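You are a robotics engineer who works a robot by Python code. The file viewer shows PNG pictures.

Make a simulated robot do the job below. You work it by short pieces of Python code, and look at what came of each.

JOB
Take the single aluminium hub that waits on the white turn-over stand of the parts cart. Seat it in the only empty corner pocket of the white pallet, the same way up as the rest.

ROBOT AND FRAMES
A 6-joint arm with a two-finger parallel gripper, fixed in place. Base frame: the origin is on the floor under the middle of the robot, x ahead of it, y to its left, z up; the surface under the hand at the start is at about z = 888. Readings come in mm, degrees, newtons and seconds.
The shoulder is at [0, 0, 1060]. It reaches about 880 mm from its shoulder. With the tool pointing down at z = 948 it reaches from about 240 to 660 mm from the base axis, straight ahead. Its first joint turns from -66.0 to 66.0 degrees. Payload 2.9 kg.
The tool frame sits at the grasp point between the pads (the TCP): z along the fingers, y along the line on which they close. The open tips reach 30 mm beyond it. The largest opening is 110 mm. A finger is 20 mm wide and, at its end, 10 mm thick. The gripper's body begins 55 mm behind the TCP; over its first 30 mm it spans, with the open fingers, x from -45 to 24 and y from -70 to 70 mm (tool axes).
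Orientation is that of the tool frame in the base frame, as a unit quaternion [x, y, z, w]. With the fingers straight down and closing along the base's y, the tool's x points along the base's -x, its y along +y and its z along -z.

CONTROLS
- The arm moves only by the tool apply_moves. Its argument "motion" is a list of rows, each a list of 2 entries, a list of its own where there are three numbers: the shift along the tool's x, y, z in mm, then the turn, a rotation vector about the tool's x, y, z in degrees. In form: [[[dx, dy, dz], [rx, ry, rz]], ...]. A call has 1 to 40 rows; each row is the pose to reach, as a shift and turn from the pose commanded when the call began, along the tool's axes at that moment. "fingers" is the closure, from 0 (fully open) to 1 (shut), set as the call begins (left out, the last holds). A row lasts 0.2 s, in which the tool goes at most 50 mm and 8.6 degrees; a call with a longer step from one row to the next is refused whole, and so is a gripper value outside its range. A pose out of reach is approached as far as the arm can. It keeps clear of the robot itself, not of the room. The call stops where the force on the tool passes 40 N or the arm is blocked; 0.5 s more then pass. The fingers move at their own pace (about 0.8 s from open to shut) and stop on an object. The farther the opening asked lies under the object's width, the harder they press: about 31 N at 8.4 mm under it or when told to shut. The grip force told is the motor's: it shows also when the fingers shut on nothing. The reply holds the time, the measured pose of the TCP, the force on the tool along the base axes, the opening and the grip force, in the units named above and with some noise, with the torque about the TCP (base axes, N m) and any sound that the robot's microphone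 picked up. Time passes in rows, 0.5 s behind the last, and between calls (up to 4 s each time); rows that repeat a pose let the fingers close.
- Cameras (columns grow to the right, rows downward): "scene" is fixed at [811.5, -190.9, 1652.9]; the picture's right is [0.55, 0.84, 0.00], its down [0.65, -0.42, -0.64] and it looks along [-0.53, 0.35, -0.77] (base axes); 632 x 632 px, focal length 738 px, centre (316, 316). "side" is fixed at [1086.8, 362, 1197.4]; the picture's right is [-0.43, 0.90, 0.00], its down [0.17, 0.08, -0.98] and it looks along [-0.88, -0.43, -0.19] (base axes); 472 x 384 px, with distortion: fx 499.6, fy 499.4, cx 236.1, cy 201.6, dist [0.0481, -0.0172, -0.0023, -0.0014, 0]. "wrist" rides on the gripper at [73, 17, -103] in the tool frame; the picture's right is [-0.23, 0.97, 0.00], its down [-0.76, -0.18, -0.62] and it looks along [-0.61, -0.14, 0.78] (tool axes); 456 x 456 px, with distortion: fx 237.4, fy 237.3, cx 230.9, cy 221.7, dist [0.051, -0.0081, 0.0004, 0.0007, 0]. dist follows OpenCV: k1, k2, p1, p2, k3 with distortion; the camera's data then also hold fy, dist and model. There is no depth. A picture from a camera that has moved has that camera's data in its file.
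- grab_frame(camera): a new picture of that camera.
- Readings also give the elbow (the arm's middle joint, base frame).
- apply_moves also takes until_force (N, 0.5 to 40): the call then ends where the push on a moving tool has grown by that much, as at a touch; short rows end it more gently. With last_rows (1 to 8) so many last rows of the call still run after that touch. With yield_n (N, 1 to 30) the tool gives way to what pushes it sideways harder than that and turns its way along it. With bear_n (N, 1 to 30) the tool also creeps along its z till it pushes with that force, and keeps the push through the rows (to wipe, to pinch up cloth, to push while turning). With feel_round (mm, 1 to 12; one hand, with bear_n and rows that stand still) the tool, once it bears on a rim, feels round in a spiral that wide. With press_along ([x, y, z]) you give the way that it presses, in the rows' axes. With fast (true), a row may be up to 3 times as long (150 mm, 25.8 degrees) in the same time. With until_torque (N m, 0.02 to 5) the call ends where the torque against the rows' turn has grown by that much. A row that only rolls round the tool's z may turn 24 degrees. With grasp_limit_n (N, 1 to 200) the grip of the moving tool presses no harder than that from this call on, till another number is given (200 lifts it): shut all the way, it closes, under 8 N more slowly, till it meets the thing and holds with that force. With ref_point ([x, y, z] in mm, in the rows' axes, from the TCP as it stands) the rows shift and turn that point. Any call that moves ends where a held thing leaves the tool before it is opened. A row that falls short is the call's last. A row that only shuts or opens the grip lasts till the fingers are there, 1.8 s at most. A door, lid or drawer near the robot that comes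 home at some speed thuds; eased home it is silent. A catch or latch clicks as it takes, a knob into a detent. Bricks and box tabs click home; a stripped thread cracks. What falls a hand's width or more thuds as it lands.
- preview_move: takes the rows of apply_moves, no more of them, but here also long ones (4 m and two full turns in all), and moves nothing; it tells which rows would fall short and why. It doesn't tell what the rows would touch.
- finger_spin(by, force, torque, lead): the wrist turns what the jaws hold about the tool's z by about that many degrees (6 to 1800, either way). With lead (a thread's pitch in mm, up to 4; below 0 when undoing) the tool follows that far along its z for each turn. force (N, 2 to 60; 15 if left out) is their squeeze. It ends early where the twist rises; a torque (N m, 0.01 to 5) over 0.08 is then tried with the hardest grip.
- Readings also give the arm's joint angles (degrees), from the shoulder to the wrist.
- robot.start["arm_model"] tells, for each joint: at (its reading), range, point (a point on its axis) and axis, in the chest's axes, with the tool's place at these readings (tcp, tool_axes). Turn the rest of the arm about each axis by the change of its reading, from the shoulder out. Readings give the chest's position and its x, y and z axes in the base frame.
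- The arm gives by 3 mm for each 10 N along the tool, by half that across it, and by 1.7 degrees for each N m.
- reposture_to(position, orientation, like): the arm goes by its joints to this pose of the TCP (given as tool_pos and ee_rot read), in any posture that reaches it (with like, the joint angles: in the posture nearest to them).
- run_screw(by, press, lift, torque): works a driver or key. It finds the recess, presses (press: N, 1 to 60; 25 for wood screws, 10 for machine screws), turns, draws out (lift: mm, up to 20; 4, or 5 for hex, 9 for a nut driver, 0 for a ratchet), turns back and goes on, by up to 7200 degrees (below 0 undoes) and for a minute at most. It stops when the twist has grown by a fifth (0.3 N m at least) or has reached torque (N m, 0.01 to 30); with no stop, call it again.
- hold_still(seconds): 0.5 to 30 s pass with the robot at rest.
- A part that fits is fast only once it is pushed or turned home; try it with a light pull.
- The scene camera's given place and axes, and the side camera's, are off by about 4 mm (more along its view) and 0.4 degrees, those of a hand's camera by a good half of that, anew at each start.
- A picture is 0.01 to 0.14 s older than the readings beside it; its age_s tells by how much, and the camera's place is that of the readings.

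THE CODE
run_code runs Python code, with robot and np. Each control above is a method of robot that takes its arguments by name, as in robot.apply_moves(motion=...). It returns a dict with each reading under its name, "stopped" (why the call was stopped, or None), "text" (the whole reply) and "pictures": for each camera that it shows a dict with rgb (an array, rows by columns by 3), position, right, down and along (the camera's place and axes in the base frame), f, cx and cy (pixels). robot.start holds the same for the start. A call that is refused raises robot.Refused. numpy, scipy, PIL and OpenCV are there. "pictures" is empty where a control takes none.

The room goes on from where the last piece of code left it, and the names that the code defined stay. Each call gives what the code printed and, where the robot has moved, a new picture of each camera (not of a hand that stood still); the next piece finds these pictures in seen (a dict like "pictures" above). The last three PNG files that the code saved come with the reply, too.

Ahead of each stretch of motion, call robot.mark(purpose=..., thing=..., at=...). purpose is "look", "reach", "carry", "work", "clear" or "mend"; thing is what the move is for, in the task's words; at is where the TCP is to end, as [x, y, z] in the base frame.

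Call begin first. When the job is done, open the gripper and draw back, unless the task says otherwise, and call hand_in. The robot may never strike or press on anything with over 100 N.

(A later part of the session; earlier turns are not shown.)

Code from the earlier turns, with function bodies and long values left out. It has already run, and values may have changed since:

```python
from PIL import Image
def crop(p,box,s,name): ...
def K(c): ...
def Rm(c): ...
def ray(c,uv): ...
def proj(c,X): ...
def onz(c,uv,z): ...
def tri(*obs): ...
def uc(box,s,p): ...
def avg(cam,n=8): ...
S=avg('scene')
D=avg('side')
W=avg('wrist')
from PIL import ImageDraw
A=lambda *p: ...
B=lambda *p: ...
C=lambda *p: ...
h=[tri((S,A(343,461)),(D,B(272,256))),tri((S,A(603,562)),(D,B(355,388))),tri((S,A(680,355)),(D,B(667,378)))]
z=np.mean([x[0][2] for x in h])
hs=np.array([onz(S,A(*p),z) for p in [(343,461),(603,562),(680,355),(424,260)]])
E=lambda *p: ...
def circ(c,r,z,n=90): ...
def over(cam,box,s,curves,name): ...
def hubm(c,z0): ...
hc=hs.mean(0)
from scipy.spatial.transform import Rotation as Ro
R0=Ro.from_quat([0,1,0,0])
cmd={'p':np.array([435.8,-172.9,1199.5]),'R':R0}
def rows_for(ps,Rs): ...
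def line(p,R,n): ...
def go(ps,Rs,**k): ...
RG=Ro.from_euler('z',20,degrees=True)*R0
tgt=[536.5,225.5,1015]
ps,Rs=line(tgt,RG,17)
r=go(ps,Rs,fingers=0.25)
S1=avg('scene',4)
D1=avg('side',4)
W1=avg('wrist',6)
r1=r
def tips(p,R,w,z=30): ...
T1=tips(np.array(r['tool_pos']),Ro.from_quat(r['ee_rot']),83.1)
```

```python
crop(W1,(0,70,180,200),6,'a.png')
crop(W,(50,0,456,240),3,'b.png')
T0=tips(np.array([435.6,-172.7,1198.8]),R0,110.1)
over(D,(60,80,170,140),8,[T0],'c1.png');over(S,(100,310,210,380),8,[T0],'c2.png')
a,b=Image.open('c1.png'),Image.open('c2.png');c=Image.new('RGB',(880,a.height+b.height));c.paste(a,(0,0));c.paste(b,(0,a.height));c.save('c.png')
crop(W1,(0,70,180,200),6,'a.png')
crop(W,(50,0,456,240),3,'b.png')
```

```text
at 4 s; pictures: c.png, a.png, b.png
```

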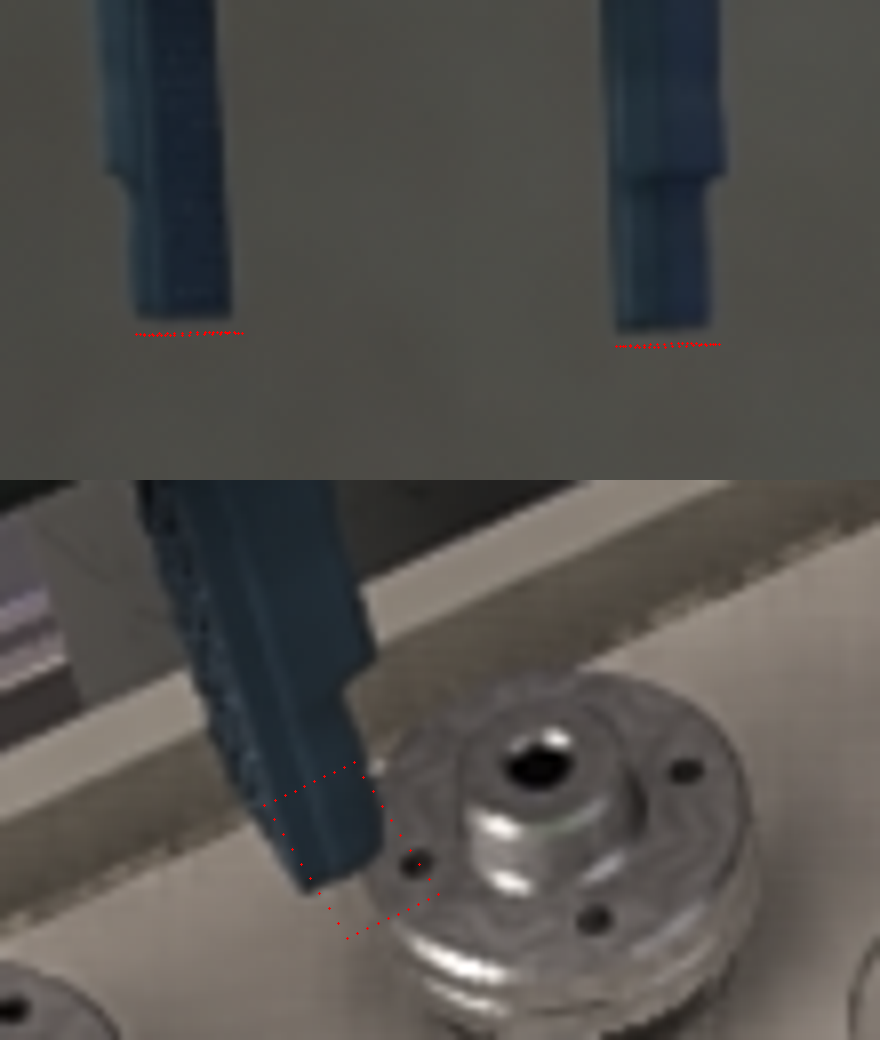

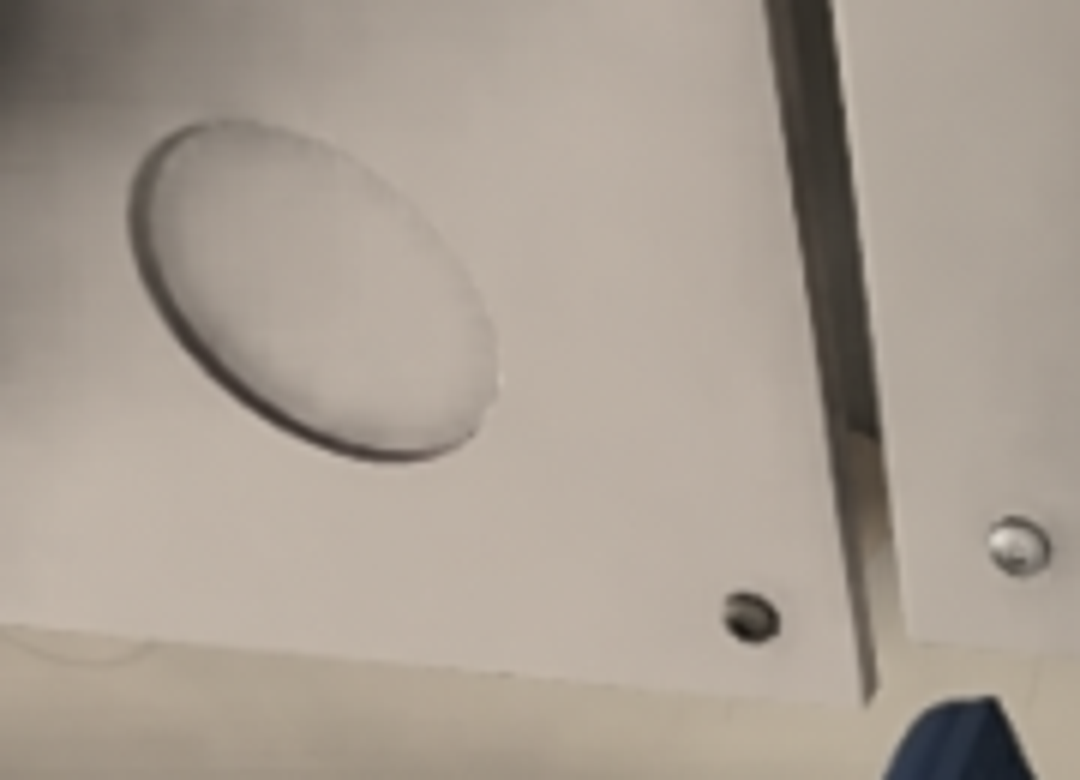

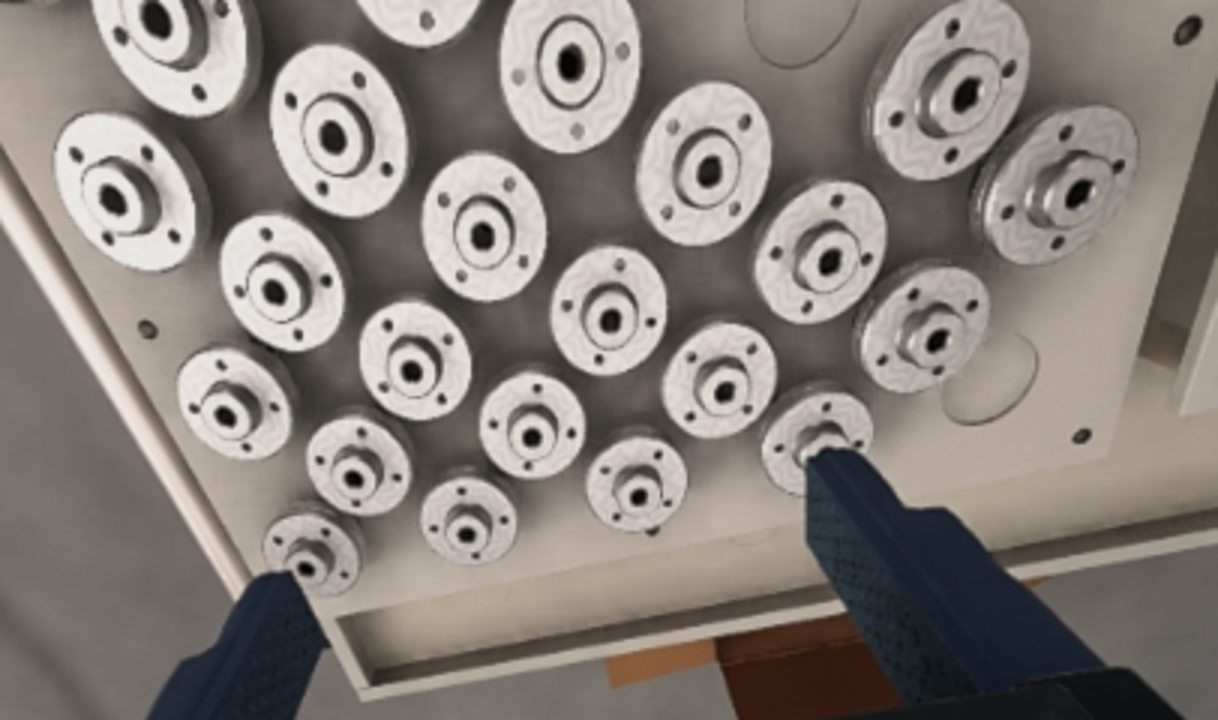

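```python
from scipy.optimize import least_squares
from scipy import ndimage as ndi
def gray(c): return c['f32'].mean(2) if 'f32' in c else c['rgb'].astype(float).mean(2)
def blob(c,uv,rad=3.0):
    g=gray(c);u,v=uv
    for it in range(6):
        yy,xx=np.mgrid[-rad:rad+.01:.25,-rad:rad+.01:.25]; m=xx**2+yy**2<=rad**2
        val=ndi.map_coordinates(g,[v+yy,u+xx],order=1)
        ring=val[m&(xx**2+yy**2>(rad*.8)**2)]
        th=(np.median(ring)*.65+val[m].min()*.35)
        w=np.clip(th-val,0,None)*m
        u+= (w*xx).sum()/w.sum(); v+=(w*yy).sum()/w.sum()
    return (u,v)
Sc=lambda *p:uc((0,260),2.4,p); Wb=lambda *p:uc((50,0),3,p); W1a=lambda *p:uc((135,105),6,p); W1b=lambda *p:uc((0,70),6,p)
A0=lambda *p:uc((380,310),5,p);B0=lambda *p:uc((260,250),6,p);C0=lambda *p:uc((110,240),5,p)
pts={}
pts['h1']={'S':blob(S,A(343,461)),'D':B(272,256),'W1':blob(W1,W1a(443,327),5)}
pts['h2']={'S':blob(S,A(603,562)),'D':B(355,388)}
pts['h3']={'S':blob(S,A(680,355)),'D':B(667,378),'W1':blob(W1,W1a(740,430),5)}
pts['h4']={'S':blob(S,A(424,260)),'W1':blob(W1,W1a(657,231),5)}
pts['s1']={'S':A0(381,714),'D':B0(125,569),'W1':W1a(210,337)}
pts['s2']={'S':A(938,436),'D':B0(739,705),'W1':W1a(947,414)}
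pts['p1']={'S':blob(S,(434,506),6),'D':blob(D,C0(603,617),5),'W1':blob(W1,W1b(751,617),7),'W0':blob(W,Wb(1081,436),5)}
pts['p2']={'S':blob(S,(341,392),6),'D':blob(D,C0(863,346),5),'W0':blob(W,Wb(1187,30),7)}
pairs=[((699,496),(913,294),(483,192)),((709,556),(882,360),None),((776,546),(941,371),(568,236)),((765,486),(973,304),(683,199)),
((578,457),(837,201),None),((633,485),(868,258),None),((543,510),(776,253),None),((598,539),(807,307),None),
((465,437),(745,121),None),((419,514),(667,213),None),((483,491),(734,209),None),
((560,593),(752,349),None),((496,622),(693,356),None),((588,651),(746,409),None),((523,681),(690,416),None),
((385,568),(620,264),None),((436,605),(651,322),None),((337,622),(567,305),None),((388,660),(598,358),None),
((501,741),(659,456),None),((437,785),(607,469),None),((539,800),(668,503),None),((475,846),(618,516),None),
((321,716),(537,388),None),((377,754),(571,433),None),((272,777),(495,425),None),((329,817),(531,467),None),
((256,544),(509,184),None),((191,577),(443,200),None),((281,598),(523,261),None),((215,633),(461,276),None),
((192,692),(438,339),None),((125,781),(384,387),None),((201,770),(440,399),None),
((340,433),(623,51),None),((252,472),(518,77),None),((314,488),(577,131),None),
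((595,409),(896,119),None),((658,402),(951,156),None),((666,348),(1009,68),None),
((733,418),(1007,213),None),((796,422),(1058,243),(868,193)),((806,367),(1119,165),(998,171))]
for i,(s,w,d) in enumerate(pairs):
    o={'S':blob(S,Sc(*s),3.2),'W0':blob(W,Wb(*w),3.2)}
    pts['b%d'%i]=o
    print(i,tri((S,o['S']),(W,o['W0'])))
```

```text
0 (array([475.6,  -4.7, 929.7]), [1.9, 1.9])
1 (array([502.6, -16.2, 928.5]), [1.8, 1.8])
2 (array([514.3,  10.9, 927.9]), [2.1, 2.1])
3 (array([487.2,  22.4, 928.7]), [2.0, 2.0])
4 (array([429. , -41.2, 932.3]), [1.6, 1.6])
5 (array([455. , -27.3, 930.6]), [1.5, 1.5])
6 (array([442.6, -67.1, 931.5]), [1.0, 1.0])
7 (array([468.8, -52.9, 930.1]), [1.3, 1.3])
8 (array([392.8, -79.7, 934.8]), [0.3, 0.3])
9 (array([ 415.9, -114. ,  933.9]), [0.1, 0.1])
10 (array([421.4, -85. , 933.5]), [0.3, 0.3])
11 (array([481.4, -79.7, 930. ]), [0.5, 0.5])
12 (array([ 478.5, -108.6,  929.9]), [0.1, 0.1])
13 (array([510.7, -82.6, 928.3]), [0.8, 0.8])
14 (array([ 507.6, -112.1,  928.4]), [0.1, 0.1])
15 (array([ 430.8, -137.2,  932.9]), [0.1, 0.1])
16 (array([ 457.5, -126.6,  930.8]), [0.2, 0.2])
17 (array([ 441.1, -164.6,  931.3]), [0.9, 0.9])
18 (array([ 468.2, -154. ,  930. ]), [0.5, 0.5])
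19 (array([ 524.5, -131.4,  927.7]), [0.3, 0.3])
20 (array([ 526. , -161. ,  928.4]), [0.6, 0.6])
21 (array([ 554.3, -129.6,  926.1]), [0.2, 0.2])
22 (array([ 556.1, -159.2,  926. ]), [0.4, 0.4])
23 (array([ 475. , -187.8,  928.6]), [1.3, 1.3])
24 (array([ 501.7, -175.1,  928.3]), [0.8, 0.8])
25 (array([ 487.2, -214.4,  929.1]), [1.4, 1.4])
26 (array([ 514. , -202.5,  926.8]), [1.3, 1.3])
27 (array([ 390. , -179.6,  934.5]), [1.4, 1.4])
28 (array([ 388.8, -209. ,  933.7]), [1.9, 1.9])
29 (array([ 418.8, -180.6,  932.7]), [1.3, 1.3])
30 (array([ 418. , -210.2,  932.6]), [1.7, 1.7])
31 (array([ 444.3, -229. ,  936.8]), [2.4, 2.4])
32 (array([ 456.5, -264.3,  929.2]), [2.3, 2.3])
33 (array([ 468.8, -237.5,  928.5]), [1.9, 1.9])
34 (array([ 360.4, -125.4,  937. ]), [0.4, 0.4])
35 (array([ 358.2, -166.9,  937.4]), [1.1, 1.1])
36 (array([ 379.3, -147.2,  935.7]), [0.6, 0.6])
37 (array([406.7, -19.2, 933. ]), [1.8, 1.8])
38 (array([424.5,   4.3, 931.7]), [2.1, 2.1])
39 (array([401.7,  21.7, 933. ]), [2.5, 2.5])
40 (array([451.9,  31.6, 929.8]), [2.4, 2.4])
41 (array([469.6,  55.2, 929.2]), [2.7, 2.7])
42 (array([446. ,  72.9, 929.6]), [2.9, 2.9])
at 4 s; pictures: none, as the robot has not moved
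```

```python
pts.pop('b31',None)
tool={'0':(np.array(robot.start['tool_pos']),Ro.from_quat(robot.start['ee_rot'])),'1':(np.array(r1['tool_pos']),Ro.from_quat(r1['ee_rot']))}
for k,c in(('0',W),('1',W1)):
    p,R=tool[k]; print(R.inv().apply(c['position']-p), (Rm(c)@R.as_matrix()).round(4))
mp=np.mean([tool[k][1].inv().apply(c['position']-tool[k][0]) for k,c in(('0',W),('1',W1))],0)
mR=Ro.from_matrix([tool[k][1].as_matrix().T@Rm(c).T for k,c in(('0',W),('1',W1))]).mean()
fobs=[('W1','1',(10,-41.5,30),W1a(186,487),1),('W1','1',(-10,-41.5,30),W1a(251,627),1),('W1','1',(10,41.5,30),W1a(964,318),1),('W1','1',(-10,41.5,30),W1a(975,472),1.5),
('S','1',(0,-51.5,30),uc((440,340),8,(234,563)),1),('S','0',(-10,55,30),uc((100,310),8,(305,415)),.8),
('D','0',(0,-60,30),uc((60,80),8,(184,317)),.6),('D','0',(0,60,30),uc((60,80),8,(664,329)),.6),
('D','1',(-10,-46.5,30),uc((270,240),8,(189,388)),.6),('D','1',(-10,46.5,30),uc((270,240),8,(853,414)),.6)]
def cams_from(x):
    cs={};ts={}
    for i,(k,c) in enumerate((('S',S),('D',D))):
        R=(Ro.from_rotvec(x[6*i+3:6*i+6],degrees=True).as_matrix()@Rm(c).T).T
        cs[k]={**c,'position':c['position']+x[6*i:6*i+3],'right':R[0],'down':R[1],'along':R[2]}
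    for j,(k,(p,R)) in enumerate(tool.items()):
        e=x[18+6*j:24+6*j]; p=p+e[:3];R=Ro.from_rotvec(e[3:],degrees=True)*R; ts[k]=(p,R)
        M=(R*Ro.from_rotvec(x[15:18],degrees=True)*mR).as_matrix().T
        cs['W'+k]={**Wimg[k],'position':p+R.apply(mp+x[12:15]),'right':M[0],'down':M[1],'along':M[2]}
    return cs,ts
Wimg={'0':W,'1':W1}
def BA():
    nc=18+6*len(tool); names=list(pts)
    cs,_=cams_from(np.zeros(nc))
    X0=np.array([tri(*[(cs[k],uv) for k,uv in pts[n].items()])[0] for n in names])
    sig=np.array(([4]*3+[.35]*3)*2+[2]*3+[.2]*3+([.5]*3+[.12]*3)*len(tool))
    ib=[i for i,n in enumerate(names) if n[0]=='b'];ih=[i for i,n in enumerate(names) if n[0]=='h']
    ob={k:([i for i,n in enumerate(names) if k in pts[n]],np.array([pts[n][k] for n in names if k in pts[n]])) for k in cs}
    def f(x):
        cs,ts=cams_from(x);X=x[nc:].reshape(-1,3);res=[x[:nc]/sig]
        for k,(ii,uv) in ob.items():
            if ii: res.append(((proj(cs[k],X[ii])-uv)/.3).ravel())
        for ck,tk,q,uv,s in fobs: res.append((proj(cs[ck],ts[tk][0]+ts[tk][1].apply(q))[0]-uv)/s)
        res.append((X[ib,2]-X[ib,2].mean())/.2);res.append((X[ih,2]-X[ih,2].mean())/.2)
        return np.concatenate(res)
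    so=least_squares(f,np.r_[np.zeros(nc),X0.ravel()],loss='soft_l1',f_scale=2)
    print('cost',so.cost,len(so.fun)-len(so.x));print(so.x[:nc].reshape(-1,6).round(2))
    return cams_from(so.x)+(dict(zip(names,so.x[nc:].reshape(-1,3))),so)
cs,ts,X,so=BA()
for n in X:
    if n[0]!='b' or n=='b0': print(n,X[n].round(1))
hc=np.mean([X['h%d'%i] for i in(1,2,3,4)],0);print('hub',hc, ts['1'][0])
def fitc(c,uvs,z):
    q=np.array([onz(c,uv,z) for uv in uvs])[:,:2]
    s=least_squares(lambda a:np.linalg.norm(q-a[:2],axis=1)-a[2],[*q.mean(0),24]);return s.x.round(2),s.fun.round(1)
rimW1=[W1b(*p) for p in[(127,215),(150,152),(225,118),(330,150),(430,230),(498,365),(470,437),(390,464),(290,437),(200,368),(145,290)]]
rimS=[uc((320,460),10,p) for p in[(475,199),(340,243),(257,400),(290,505),(400,596),(500,610),(610,580),(703,440),(650,280)]]
for z in(886,888,890): print(z,fitc(cs['W1'],rimW1,z)[0],fitc(cs['S'],rimS,z)[0])
```

```text
[  72.66745463   16.34536745 -103.9       ] [[-2.315e-01  9.728e-01 -1.000e-04]
 [-7.616e-01 -1.813e-01 -6.222e-01]
 [-6.053e-01 -1.439e-01  7.829e-01]]
[  73.02896632   16.49632711 -102.19995729] [[-2.266e-01  9.740e-01  5.000e-04]
 [-7.623e-01 -1.771e-01 -6.226e-01]
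 [-6.063e-01 -1.415e-01  7.826e-01]]
cost 23.4481160029652 130
[[-1.21  0.54 -3.11  0.17 -0.45 -0.13]
 [ 0.37  1.91 -2.72  0.   -0.08 -0.01]
 [ 4.38  0.98 -4.56 -0.13 -0.16  0.02]
 [ 0.09  0.29  0.19  0.04 -0.09  0.  ]
 [-0.08 -0.33 -0.1  -0.03  0.02 -0.01]]
h1 [537.4 207.3 944.5]
h2 [563.2 223.1 944.5]
h3 [547.6 249.  944.5]
h4 [521.6 233.4 944.5]
s1 [559.4 169.3 909.2]
s2 [559.3 288.8 909.2]
p1 [589.5 116.6 887.4]
p2 [409.9 116.2 887.3]
b0 [477.3   2.2 918.5]
hub [542.43076288 228.18148182 944.52105154] [ 535.61868795  225.27163286 1014.19834304]
886 [543.95  59.87  24.68] [543.46  60.06  24.64]
888 [543.21  61.19  24.47] [544.16  59.4   24.58]
890 [542.47  62.51  24.26] [544.86  58.75  24.51]
at 4 s; pictures: none, as the robot has not moved
```

```python
tgt=[543.1,228.3,949.5]
robot.mark(purpose='reach',thing='aluminium hub on the turn-over stand',at=tgt)
ps,Rs=line(tgt,RG,7)
r2=go(ps,Rs)
W2=avg('wrist',6);S2=avg('scene',4);D2=avg('side',4)
print(W2['position'])
tool['2']=(np.array(r2['tool_pos']),Ro.from_quat(r2['ee_rot']));Wimg['2']=W2
cs,ts=cams_from(np.r_[so.x[:30],np.zeros(6)])
def hubm(c,z0): return [circ(c,12.7,z0+51),circ(c,13,z0+36.5),circ(c,29.5,z0+35.5),circ(c,29.5,z0+18),circ(c,23.5,z0)]
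T2=tips(*ts['2'],83.1)
over(cs['W2'],(135,130,345,290),5,hubm(hc,908)+[T2],'a.png')
over(cs['D']|{'rgb':D2['rgb']},(270,270,400,380),8,hubm(hc,908)+[T2],'b.png')
```

```text
t: 5.7
tool_pos: [542.0, 228.9, 949.7]
ee_rot: [-0.172, 0.985, 0.0, 0.002]
ft_force: [0.2, 0.2, -0.1]
ft_torque: [-0.03, 0.0, -0.01]
width: 83.1
finger_force: 0.1
joint angles: [-22.8, 49.9, 0.0, 68.8, 0.1, 61.1, 3.0]
elbow: [277.8, 115.8, 1275.9]
joints allow a turn about the tool's z of: [170.0, -170.0]
chest position: [0.5, 0.9, 1059.3]
chest axes: [[1.0, 0.0, 0.0], [0.0, 1.0, 0.0], [0.0, 0.0, 1.0]]
[ 467.4  219.6 1052.4]
at 6 s; pictures: scene, wrist, side, a.png, b.png
```

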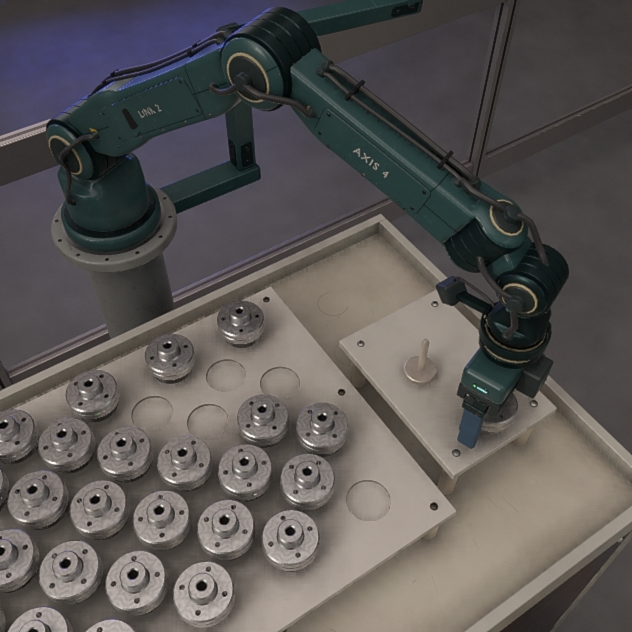

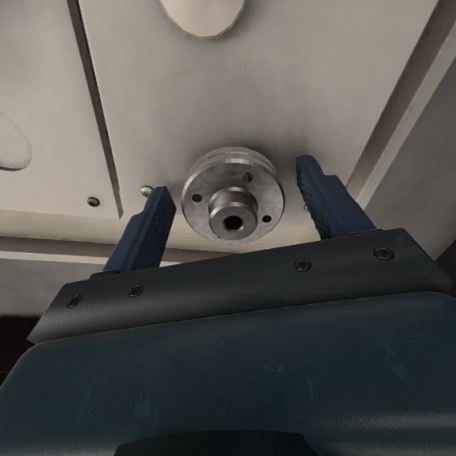

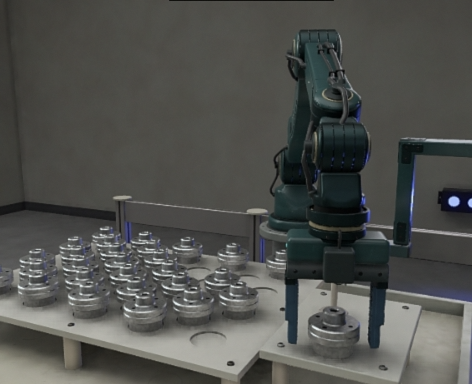

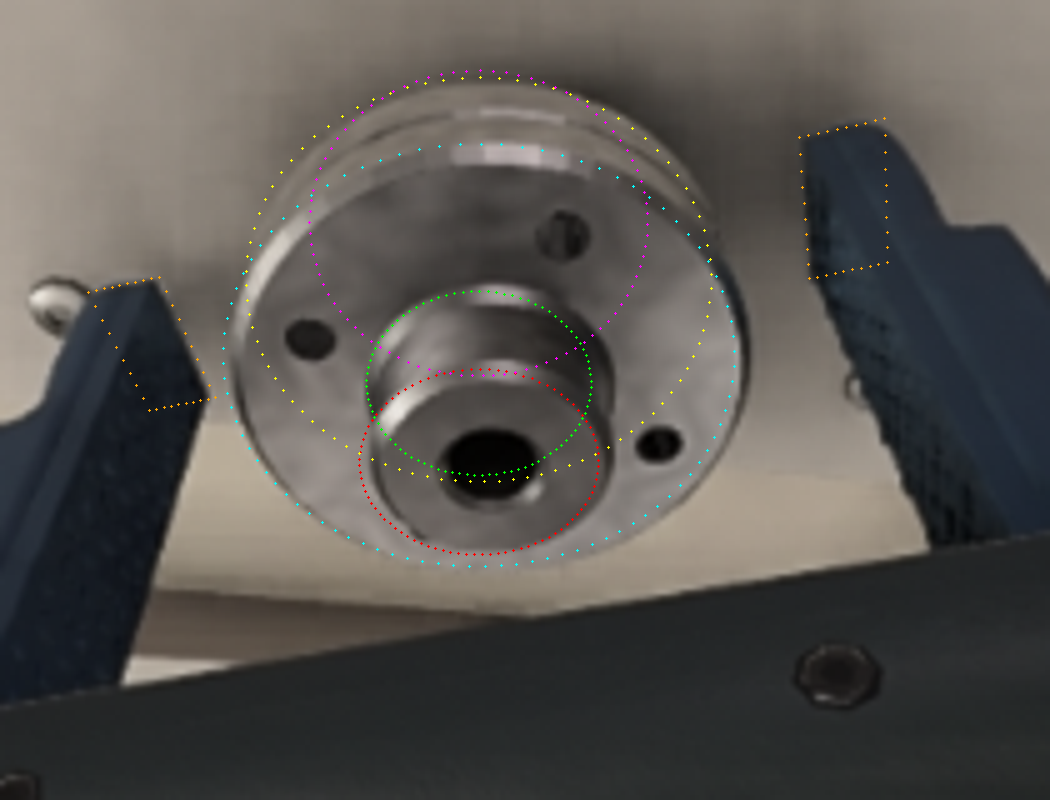

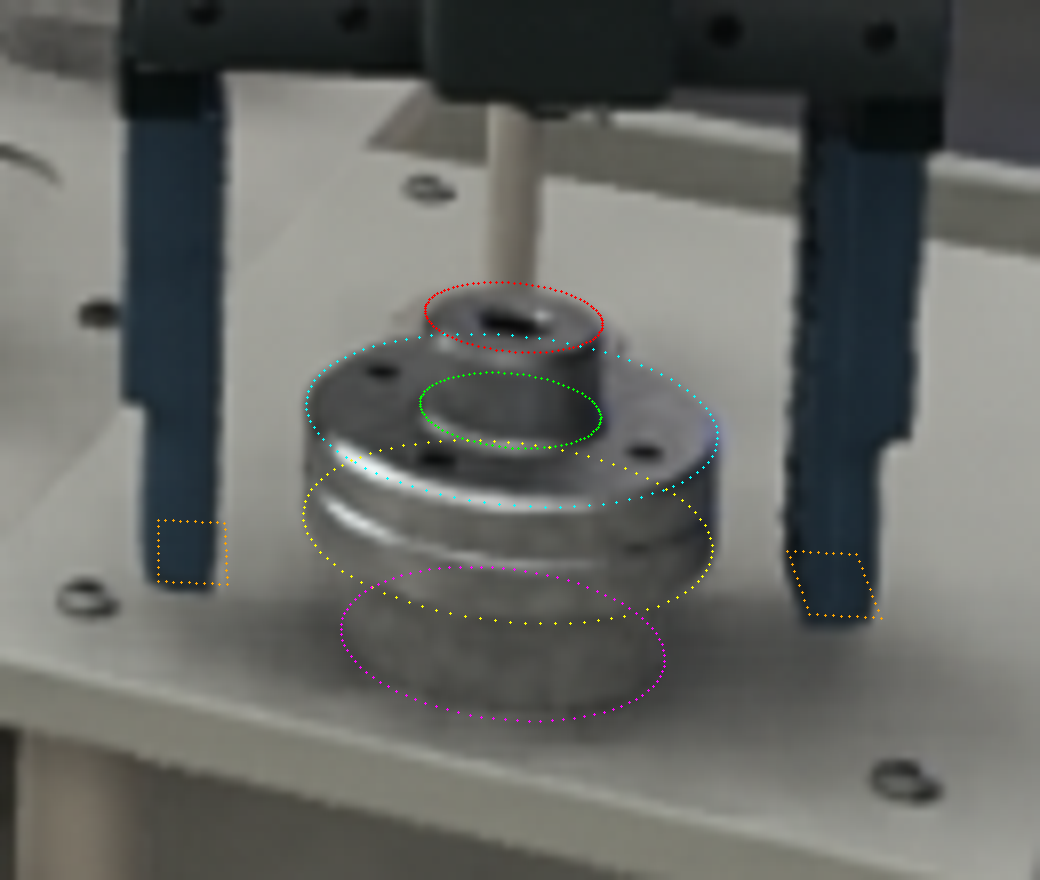

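```python
r3=robot.apply_moves(motion=[[[0,0,0],[0,0,0]]],fingers=1.0)
print(r3['text'])
W3=avg('wrist',6)
crop(W3,(135,130,345,290),5,'a.png')
```

```text
t: 7.1
tool_pos: [542.1, 228.9, 950.1]
ee_rot: [-0.172, 0.985, 0.0, 0.002]
ft_force: [-0.4, -0.3, 0.3]
mean force: [0.08, -0.12, 0.04]
ft_torque: [-0.03, -0.02, -0.01]
width: 59.2
finger_force: 31.2
joint angles: [-22.8, 49.9, 0.0, 68.7, 0.1, 61.2, 2.9]
elbow: [277.8, 115.8, 1275.9]
joints allow a turn about the tool's z of: [170.0, -170.0]
chest position: [0.5, 0.9, 1059.3]
chest axes: [[1.0, 0.0, 0.0], [0.0, 1.0, 0.0], [0.0, 0.0, 1.0]]
at 7 s; pictures: scene, wrist, side, a.png
```

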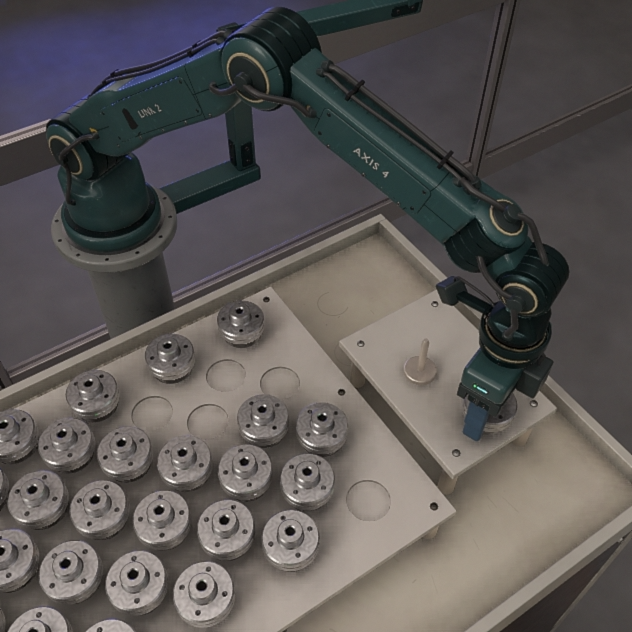

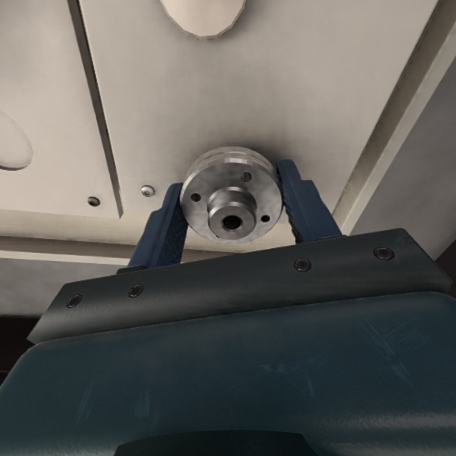

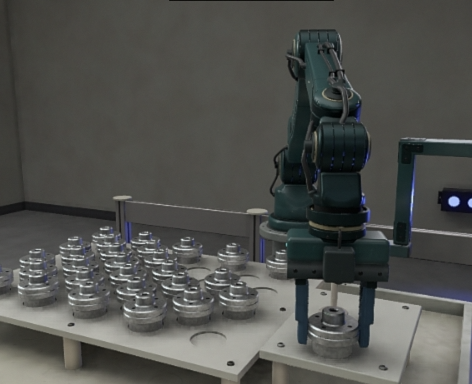

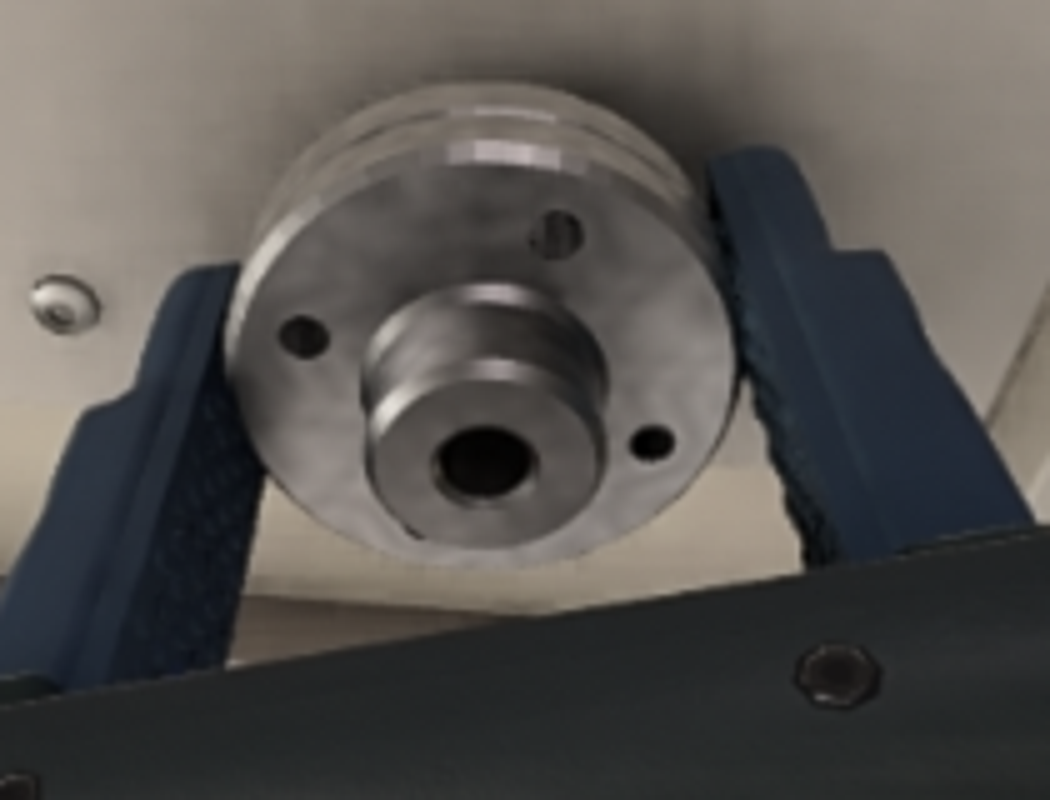

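```python
tgt=np.array([544.3,60.0,972.])
p0=cmd['p'].copy()
ctrl=[p0,p0+[0,0,55],tgt+[0,0,35],tgt]
n=13;s=(1-np.cos(np.pi*np.arange(1,n+1)/n))/2
ps=[(1-t)**3*ctrl[0]+3*(1-t)**2*t*ctrl[1]+3*(1-t)*t*t*ctrl[2]+t**3*ctrl[3] for t in s]
robot.mark(purpose='carry',thing='aluminium hub to the empty corner pocket of the pallet',at=list(map(float,tgt)))
r4=go(ps,[RG]*n)
W4=avg('wrist',8);S4=avg('scene',4);D4=avg('side',4)
print(W4['position'])
crop(W4,(135,90,345,260),5,'a.png')
crop(D4,(140,240,280,360),8,'b.png')
```

```text
t: 10.2
tool_pos: [544.3, 59.8, 971.3]
ee_rot: [-0.172, 0.985, 0.0, 0.002]
ft_force: [0.7, 0.2, -3.3]
ft_torque: [-0.01, 0.0, 0.0]
width: 59.2
finger_force: 30.3
joint angles: [-6.2, 41.8, 0.0, 80.3, 0.0, 57.6, -13.5]
elbow: [266.4, 27.8, 1313.7]
joints allow a turn about the tool's z of: [180.0, -150.0]
chest position: [0.5, 0.9, 1059.3]
chest axes: [[1.0, 0.0, 0.0], [0.0, 1.0, 0.0], [0.0, 0.0, 1.0]]
[ 469.9   51.9 1073.6]
at 10 s; pictures: scene, wrist, side, a.png, b.png
```

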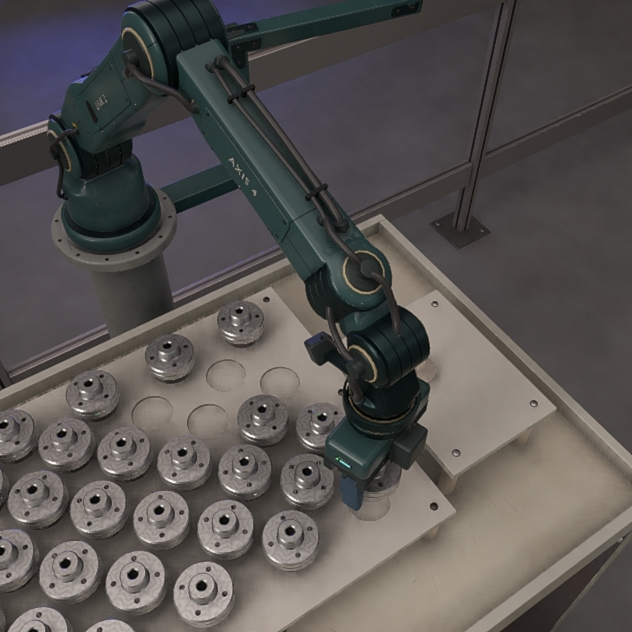

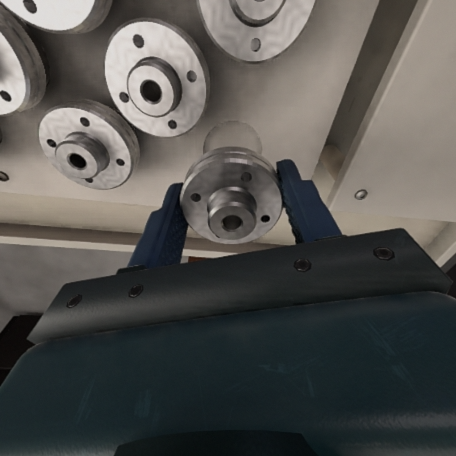

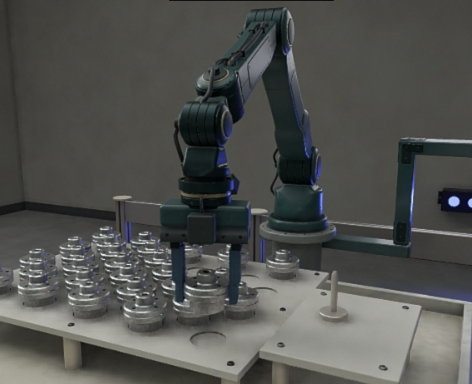

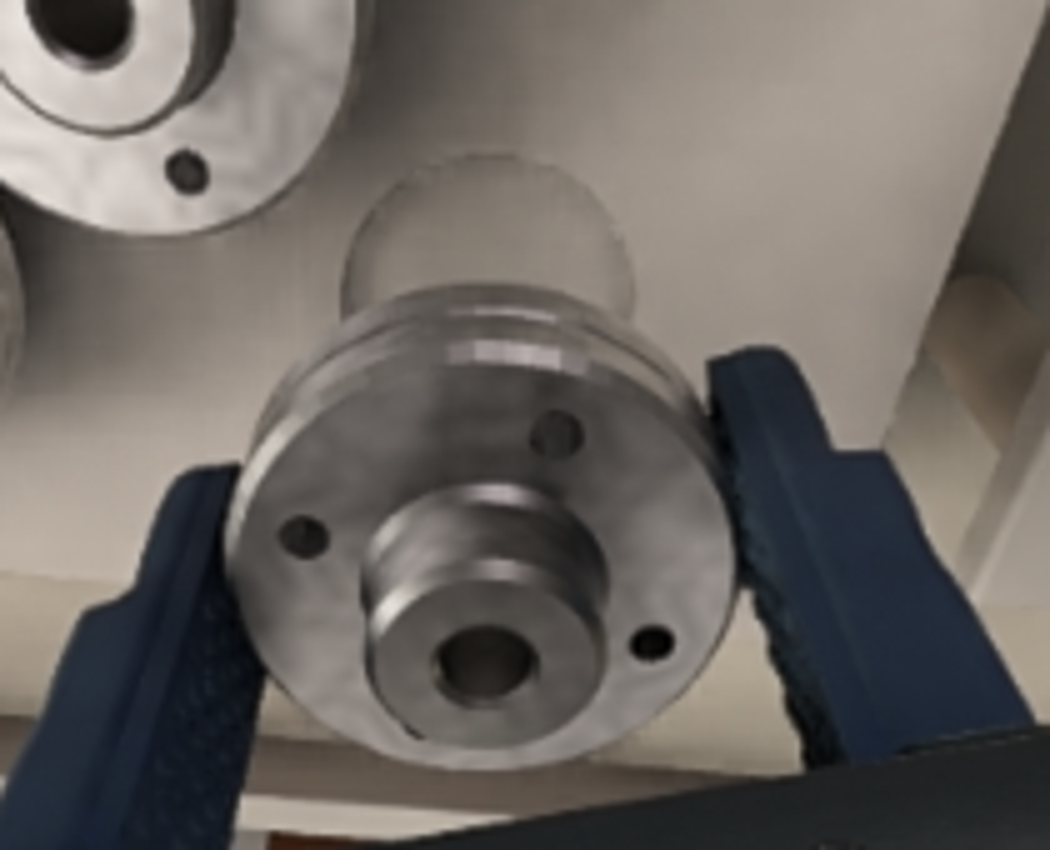

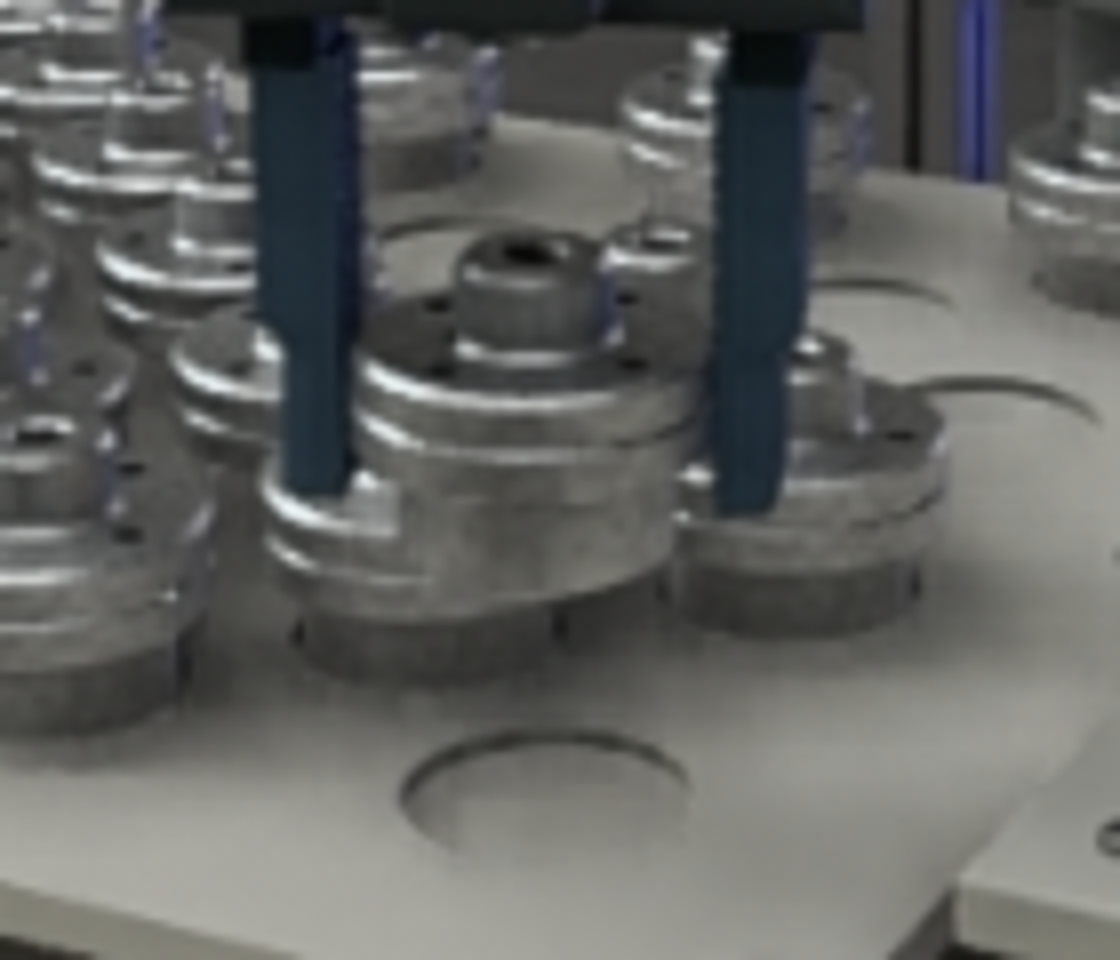

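```python
tool['4']=(np.array(r4['tool_pos']),Ro.from_quat(r4['ee_rot']));Wimg['4']=W4
cs,ts=cams_from(np.r_[so.x[:30],np.zeros(12)])
W2a=lambda *p:uc((135,130),5,p);W4a=lambda *p:uc((135,90),5,p);D4a=lambda *p:uc((140,240),8,p)
pts['h1']['W2']=W2a(310,339);pts['h3']['W2']=W2a(659,444);pts['h4']['W2']=W2a(563,236)
pts['p1']['W2']=blob(W2,(93,201),8)
pts['s1']['W4']=(360.5,194)
for uv,rad in[((138,41),9),((124,97),7),((172,124),6),((191,76),8),((255,44),9)]:
    b=blob(W4,uv,rad)
    d={n:np.linalg.norm(proj(cs['W4'],X[n])[0]-b) for n in X if n[0]=='b'};n=min(d,key=d.get);print(uv,np.round(b,1),n,round(d[n],1))
    if d[n]<6: pts[n]['W4']=b
for i,(uv,s) in enumerate([((85,121),(165,488)),((51,143),(104,620)),((89,180),(238,676)),((120,161),(298,544))]):
    pts['bn%d'%i]={'W4':blob(W4,uv,6),'S':blob(S,E(*s),3.5)}
    print(tri((cs['W4'],pts['bn%d'%i]['W4']),(cs['S'],pts['bn%d'%i]['S'])))
pts['g1']={'W4':W4a(304,537),'D':D4a(436,302)}
pts['g3']={'W4':W4a(652,643),'D':D4a(632,364)}
pts['g4']={'W4':W4a(556,435),'D':D4a(627,299)}
fobs+=[('D','2',(-10,-46.5,30),uc((270,270),8,(181,588)),.6),('D','2',(-10,46.5,30),uc((270,270),8,(838,626)),.6),
('D','4',(-10,-34.6,30),D4a(318,494),.6),('D','4',(-10,34.6,30),D4a(749,517),.6)]
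cs,ts,X,so=BA()
for n in X:
    if n[0]!='b' or n=='b0': print(n,X[n].round(1))
gc=(X['g1']+X['g3'])/2;print('held',gc,'tool',ts['4'][0],ts['4'][1].apply([0,0,1]),ts['2'][0])
rimW4=[W4a(*p) for p in[(341,295),(352,243),(395,185),(445,158),(490,152),(555,168),(605,212),(628,255),(636,300)]]
for z in(886,887,888): print(z,fitc(cs['W1'],rimW1,z)[0],fitc(cs['S'],rimS,z)[0],fitc(cs['W4'],rimW4,z))
over(cs['W4'],(175,105,295,250),7,hubm(gc,gc[2]-36.5)+[circ(gc,24.6,887)],'a.png')
over(cs['D']|{'rgb':D4['rgb']},(160,260,260,360),10,hubm(gc,gc[2]-36.5)+[circ(gc,24.6,887)],'b.png')
over(cs['S']|{'rgb':S4['rgb']},(325,440,425,540),10,hubm(gc,gc[2]-36.5)+[circ(gc,24.6,887)],'c.png')
```

```text
(138, 41) [138.1  40.7] b0 0.8
(124, 97) [124.   96.8] b1 0.6
(172, 124) [172.1 124. ] b2 0.9
(191, 76) [190.3  76.3] b3 1.4
(255, 44) [256.7  45. ] b41 3.3
(array([522.4, -36.6, 918.6]), [0.3, 0.3])
(array([539.5, -61.8, 918.4]), [0.1, 0.1])
(array([564.7, -44.7, 918.8]), [0.3, 0.3])
(array([547.6, -19.7, 918.7]), [0.1, 0.1])
cost 40.512637452034674 169
[[-0.74  0.55 -3.03  0.21 -0.42 -0.12]
 [ 0.29  2.21 -2.66  0.07 -0.03  0.03]
 [ 4.73  0.52 -4.71 -0.24 -0.24 -0.03]
 [ 0.16  0.39  0.19  0.03 -0.08 -0.01]
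 [-0.09  0.05  0.17 -0.02  0.01 -0.01]
 [ 0.21 -0.71 -0.55  0.01  0.02 -0.03]
 [-0.27  0.13  0.22  0.02 -0.03  0.07]]
h1 [537.3 207.7 945. ]
h2 [563.2 223.5 945. ]
h3 [547.6 249.4 945. ]
h4 [521.5 233.7 944.9]
s1 [559.3 169.6 909.5]
s2 [559.3 289.2 909.7]
p1 [589.6 117.2 887.8]
p2 [409.9 116.7 887.7]
b0 [477.1   2.5 919. ]
g1 [538.9  38.7 967.5]
g3 [549.5  80.4 967.1]
g4 [523.3  64.7 967.3]
held [544.19724863  59.5452291  967.30550038] tool [544.03334875  59.93086515 971.51594043] [ 4.42635655e-03  9.86058587e-04 -9.99989717e-01] [542.20565219 228.18595539 949.15059951]
886 [544.11  60.27  24.67] [543.35  60.61  24.66] (array([543.67,  60.65,  24.56]), array([-0. , -0.1,  0. ,  0.1,  0.1,  0. , -0.3, -0.1,  0.3]))
887 [543.74  60.93  24.57] [543.7   60.29  24.63] (array([543.26,  60.59,  24.44]), array([-0. , -0.1,  0. ,  0.1,  0.1,  0. , -0.3, -0.1,  0.3]))
888 [543.36  61.59  24.46] [544.05  59.96  24.6 ] (array([542.86,  60.53,  24.31]), array([-0. , -0.1,  0. ,  0.1,  0.1,  0. , -0.3, -0.1,  0.3]))
at 10 s; pictures: a.png, b.png, c.png
```

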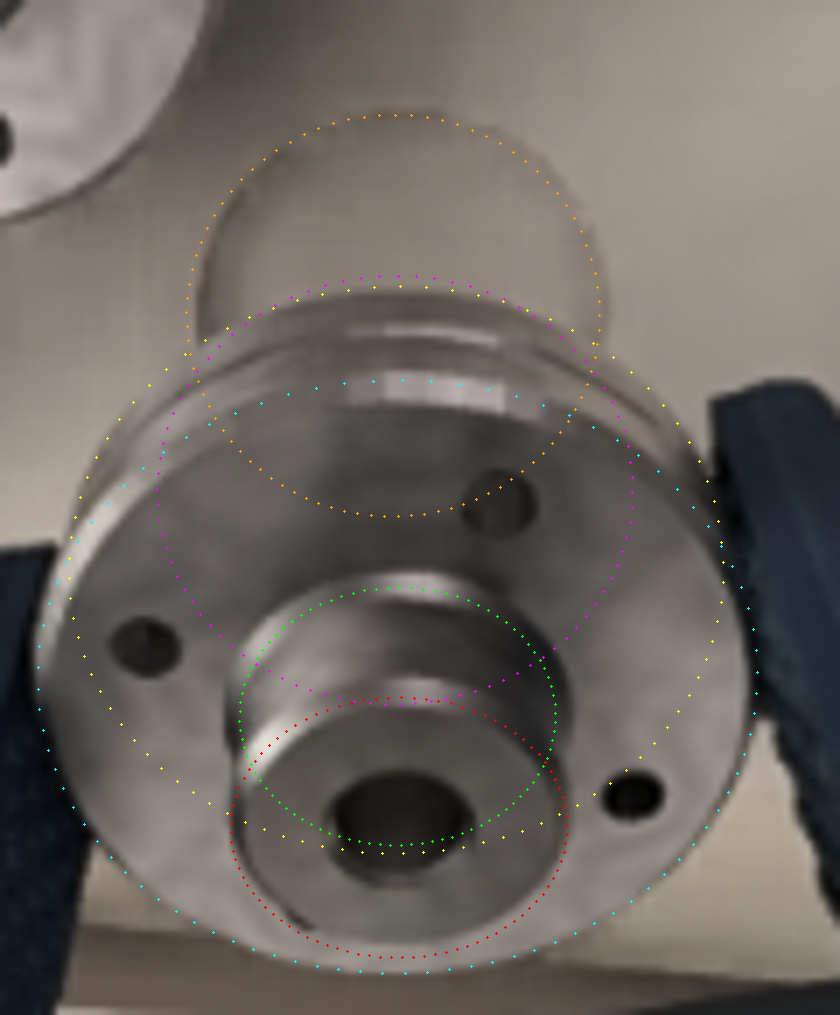

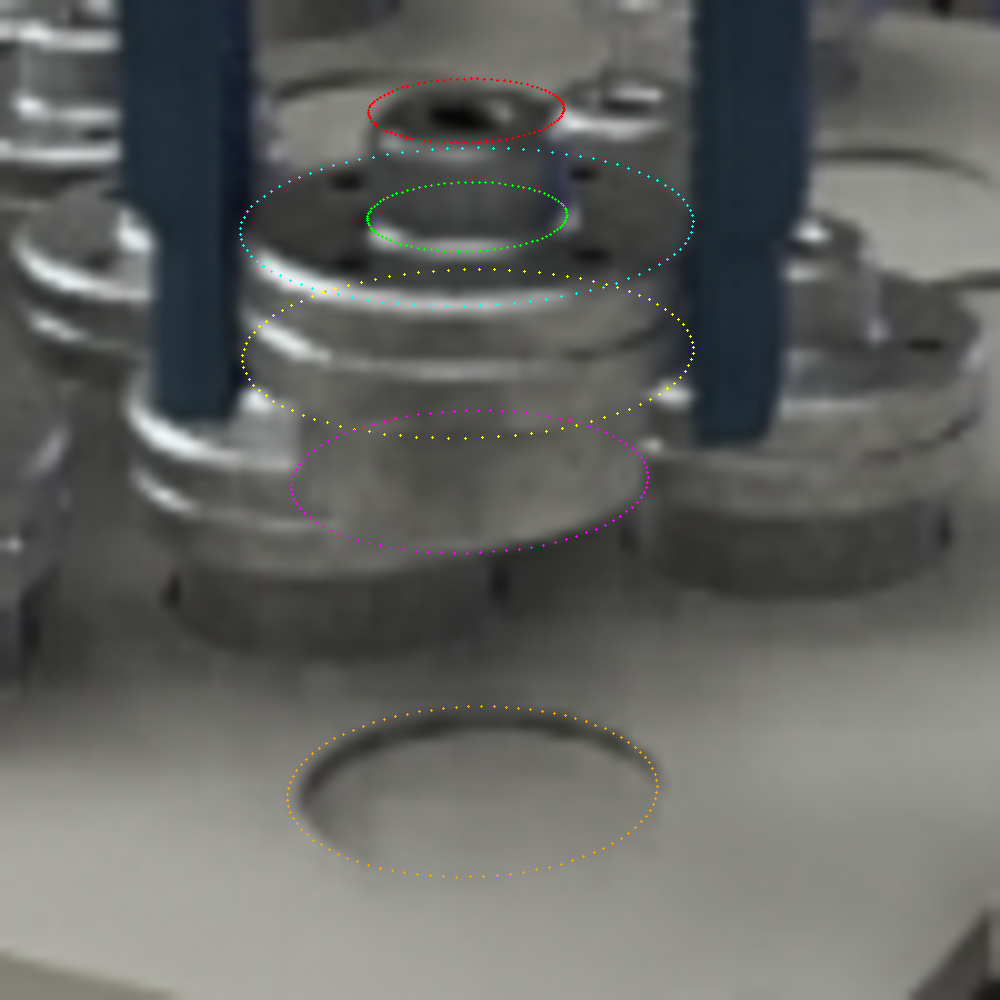

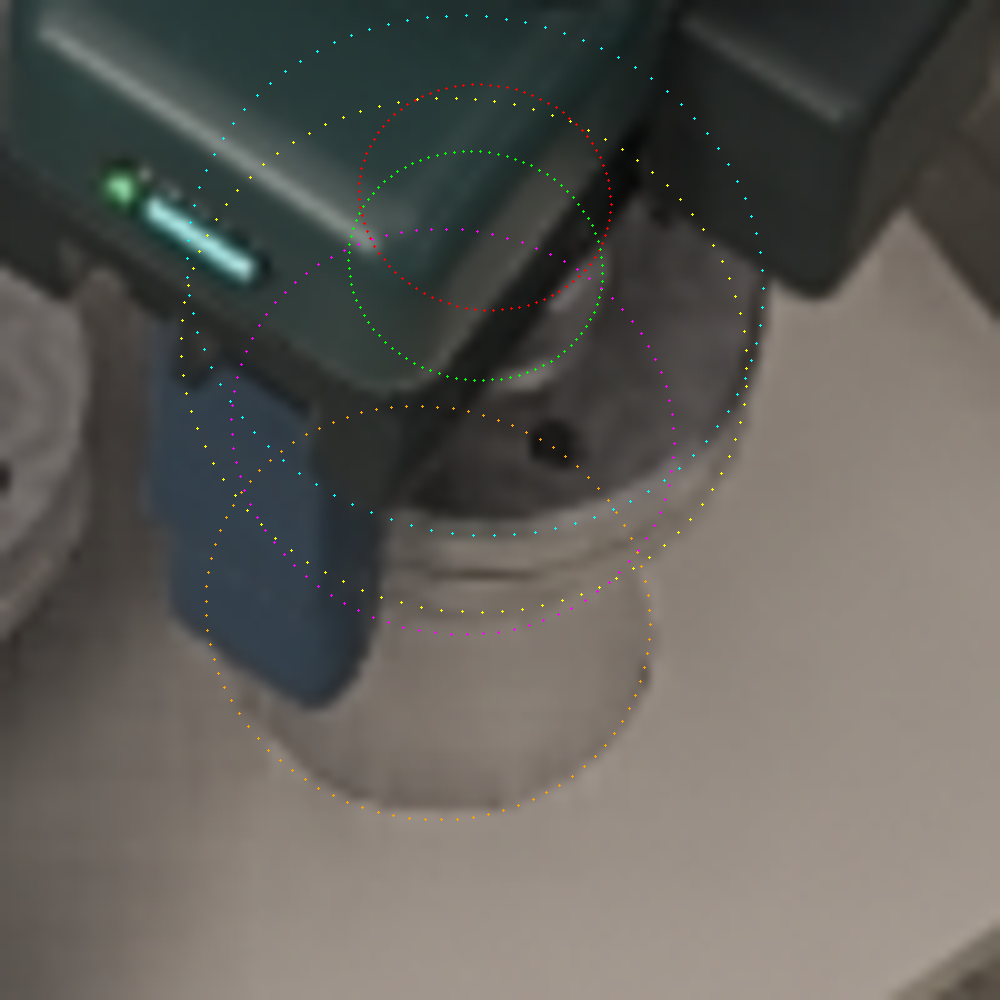

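```python
p0=cmd['p'].copy()
dz=[4,9,14,19,24,29,34,38,41,43,44.5,46,47.3,48.5,49.7,50.8,51.8]
ps=[p0+np.array([-0.7,1.0,0])*min(1,d/19)+[0,0,-d] for d in dz]
robot.mark(purpose='carry',thing='aluminium hub into the empty corner pocket of the pallet',at=[543.5,60.8,923.0])
r5=go(ps,[RG]*len(ps),until_force=6)
W5=avg('wrist',6);S5=avg('scene',4);D5=avg('side',4)
print(W5['position'])
pk=np.array([543.5,60.6])
over(cs['D']|{'rgb':D5['rgb']},(160,270,260,370),10,hubm(pk,919-36.5),'a.png')
crop(D5,(110,270,270,365),7,'b.png')
crop(W5,(135,90,345,260),5,'c.png')
```

```text
t: 14.4
tool_pos: [543.1, 60.3, 923.0]
ee_rot: [-0.172, 0.985, 0.0, 0.002]
ft_force: [0.1, 0.4, -2.8]
ft_torque: [0.01, 0.0, -0.01]
width: 59.2
finger_force: 31.3
joint angles: [-6.3, 45.7, 0.0, 82.7, 0.0, 51.4, -13.4]
elbow: [282.1, 31.6, 1297.0]
joints allow a turn about the tool's z of: [180.0, -150.0]
chest position: [0.5, 0.9, 1059.3]
chest axes: [[1.0, 0.0, 0.0], [0.0, 1.0, 0.0], [0.0, 0.0, 1.0]]
stopped in row 17: the force on the tool changed by as much as was asked; the commanded pose now lies on the row's line, as far along as the tool got
[ 469.1   51.4 1026. ]
at 14 s; pictures: scene, wrist, side, a.png, b.png, c.png
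```

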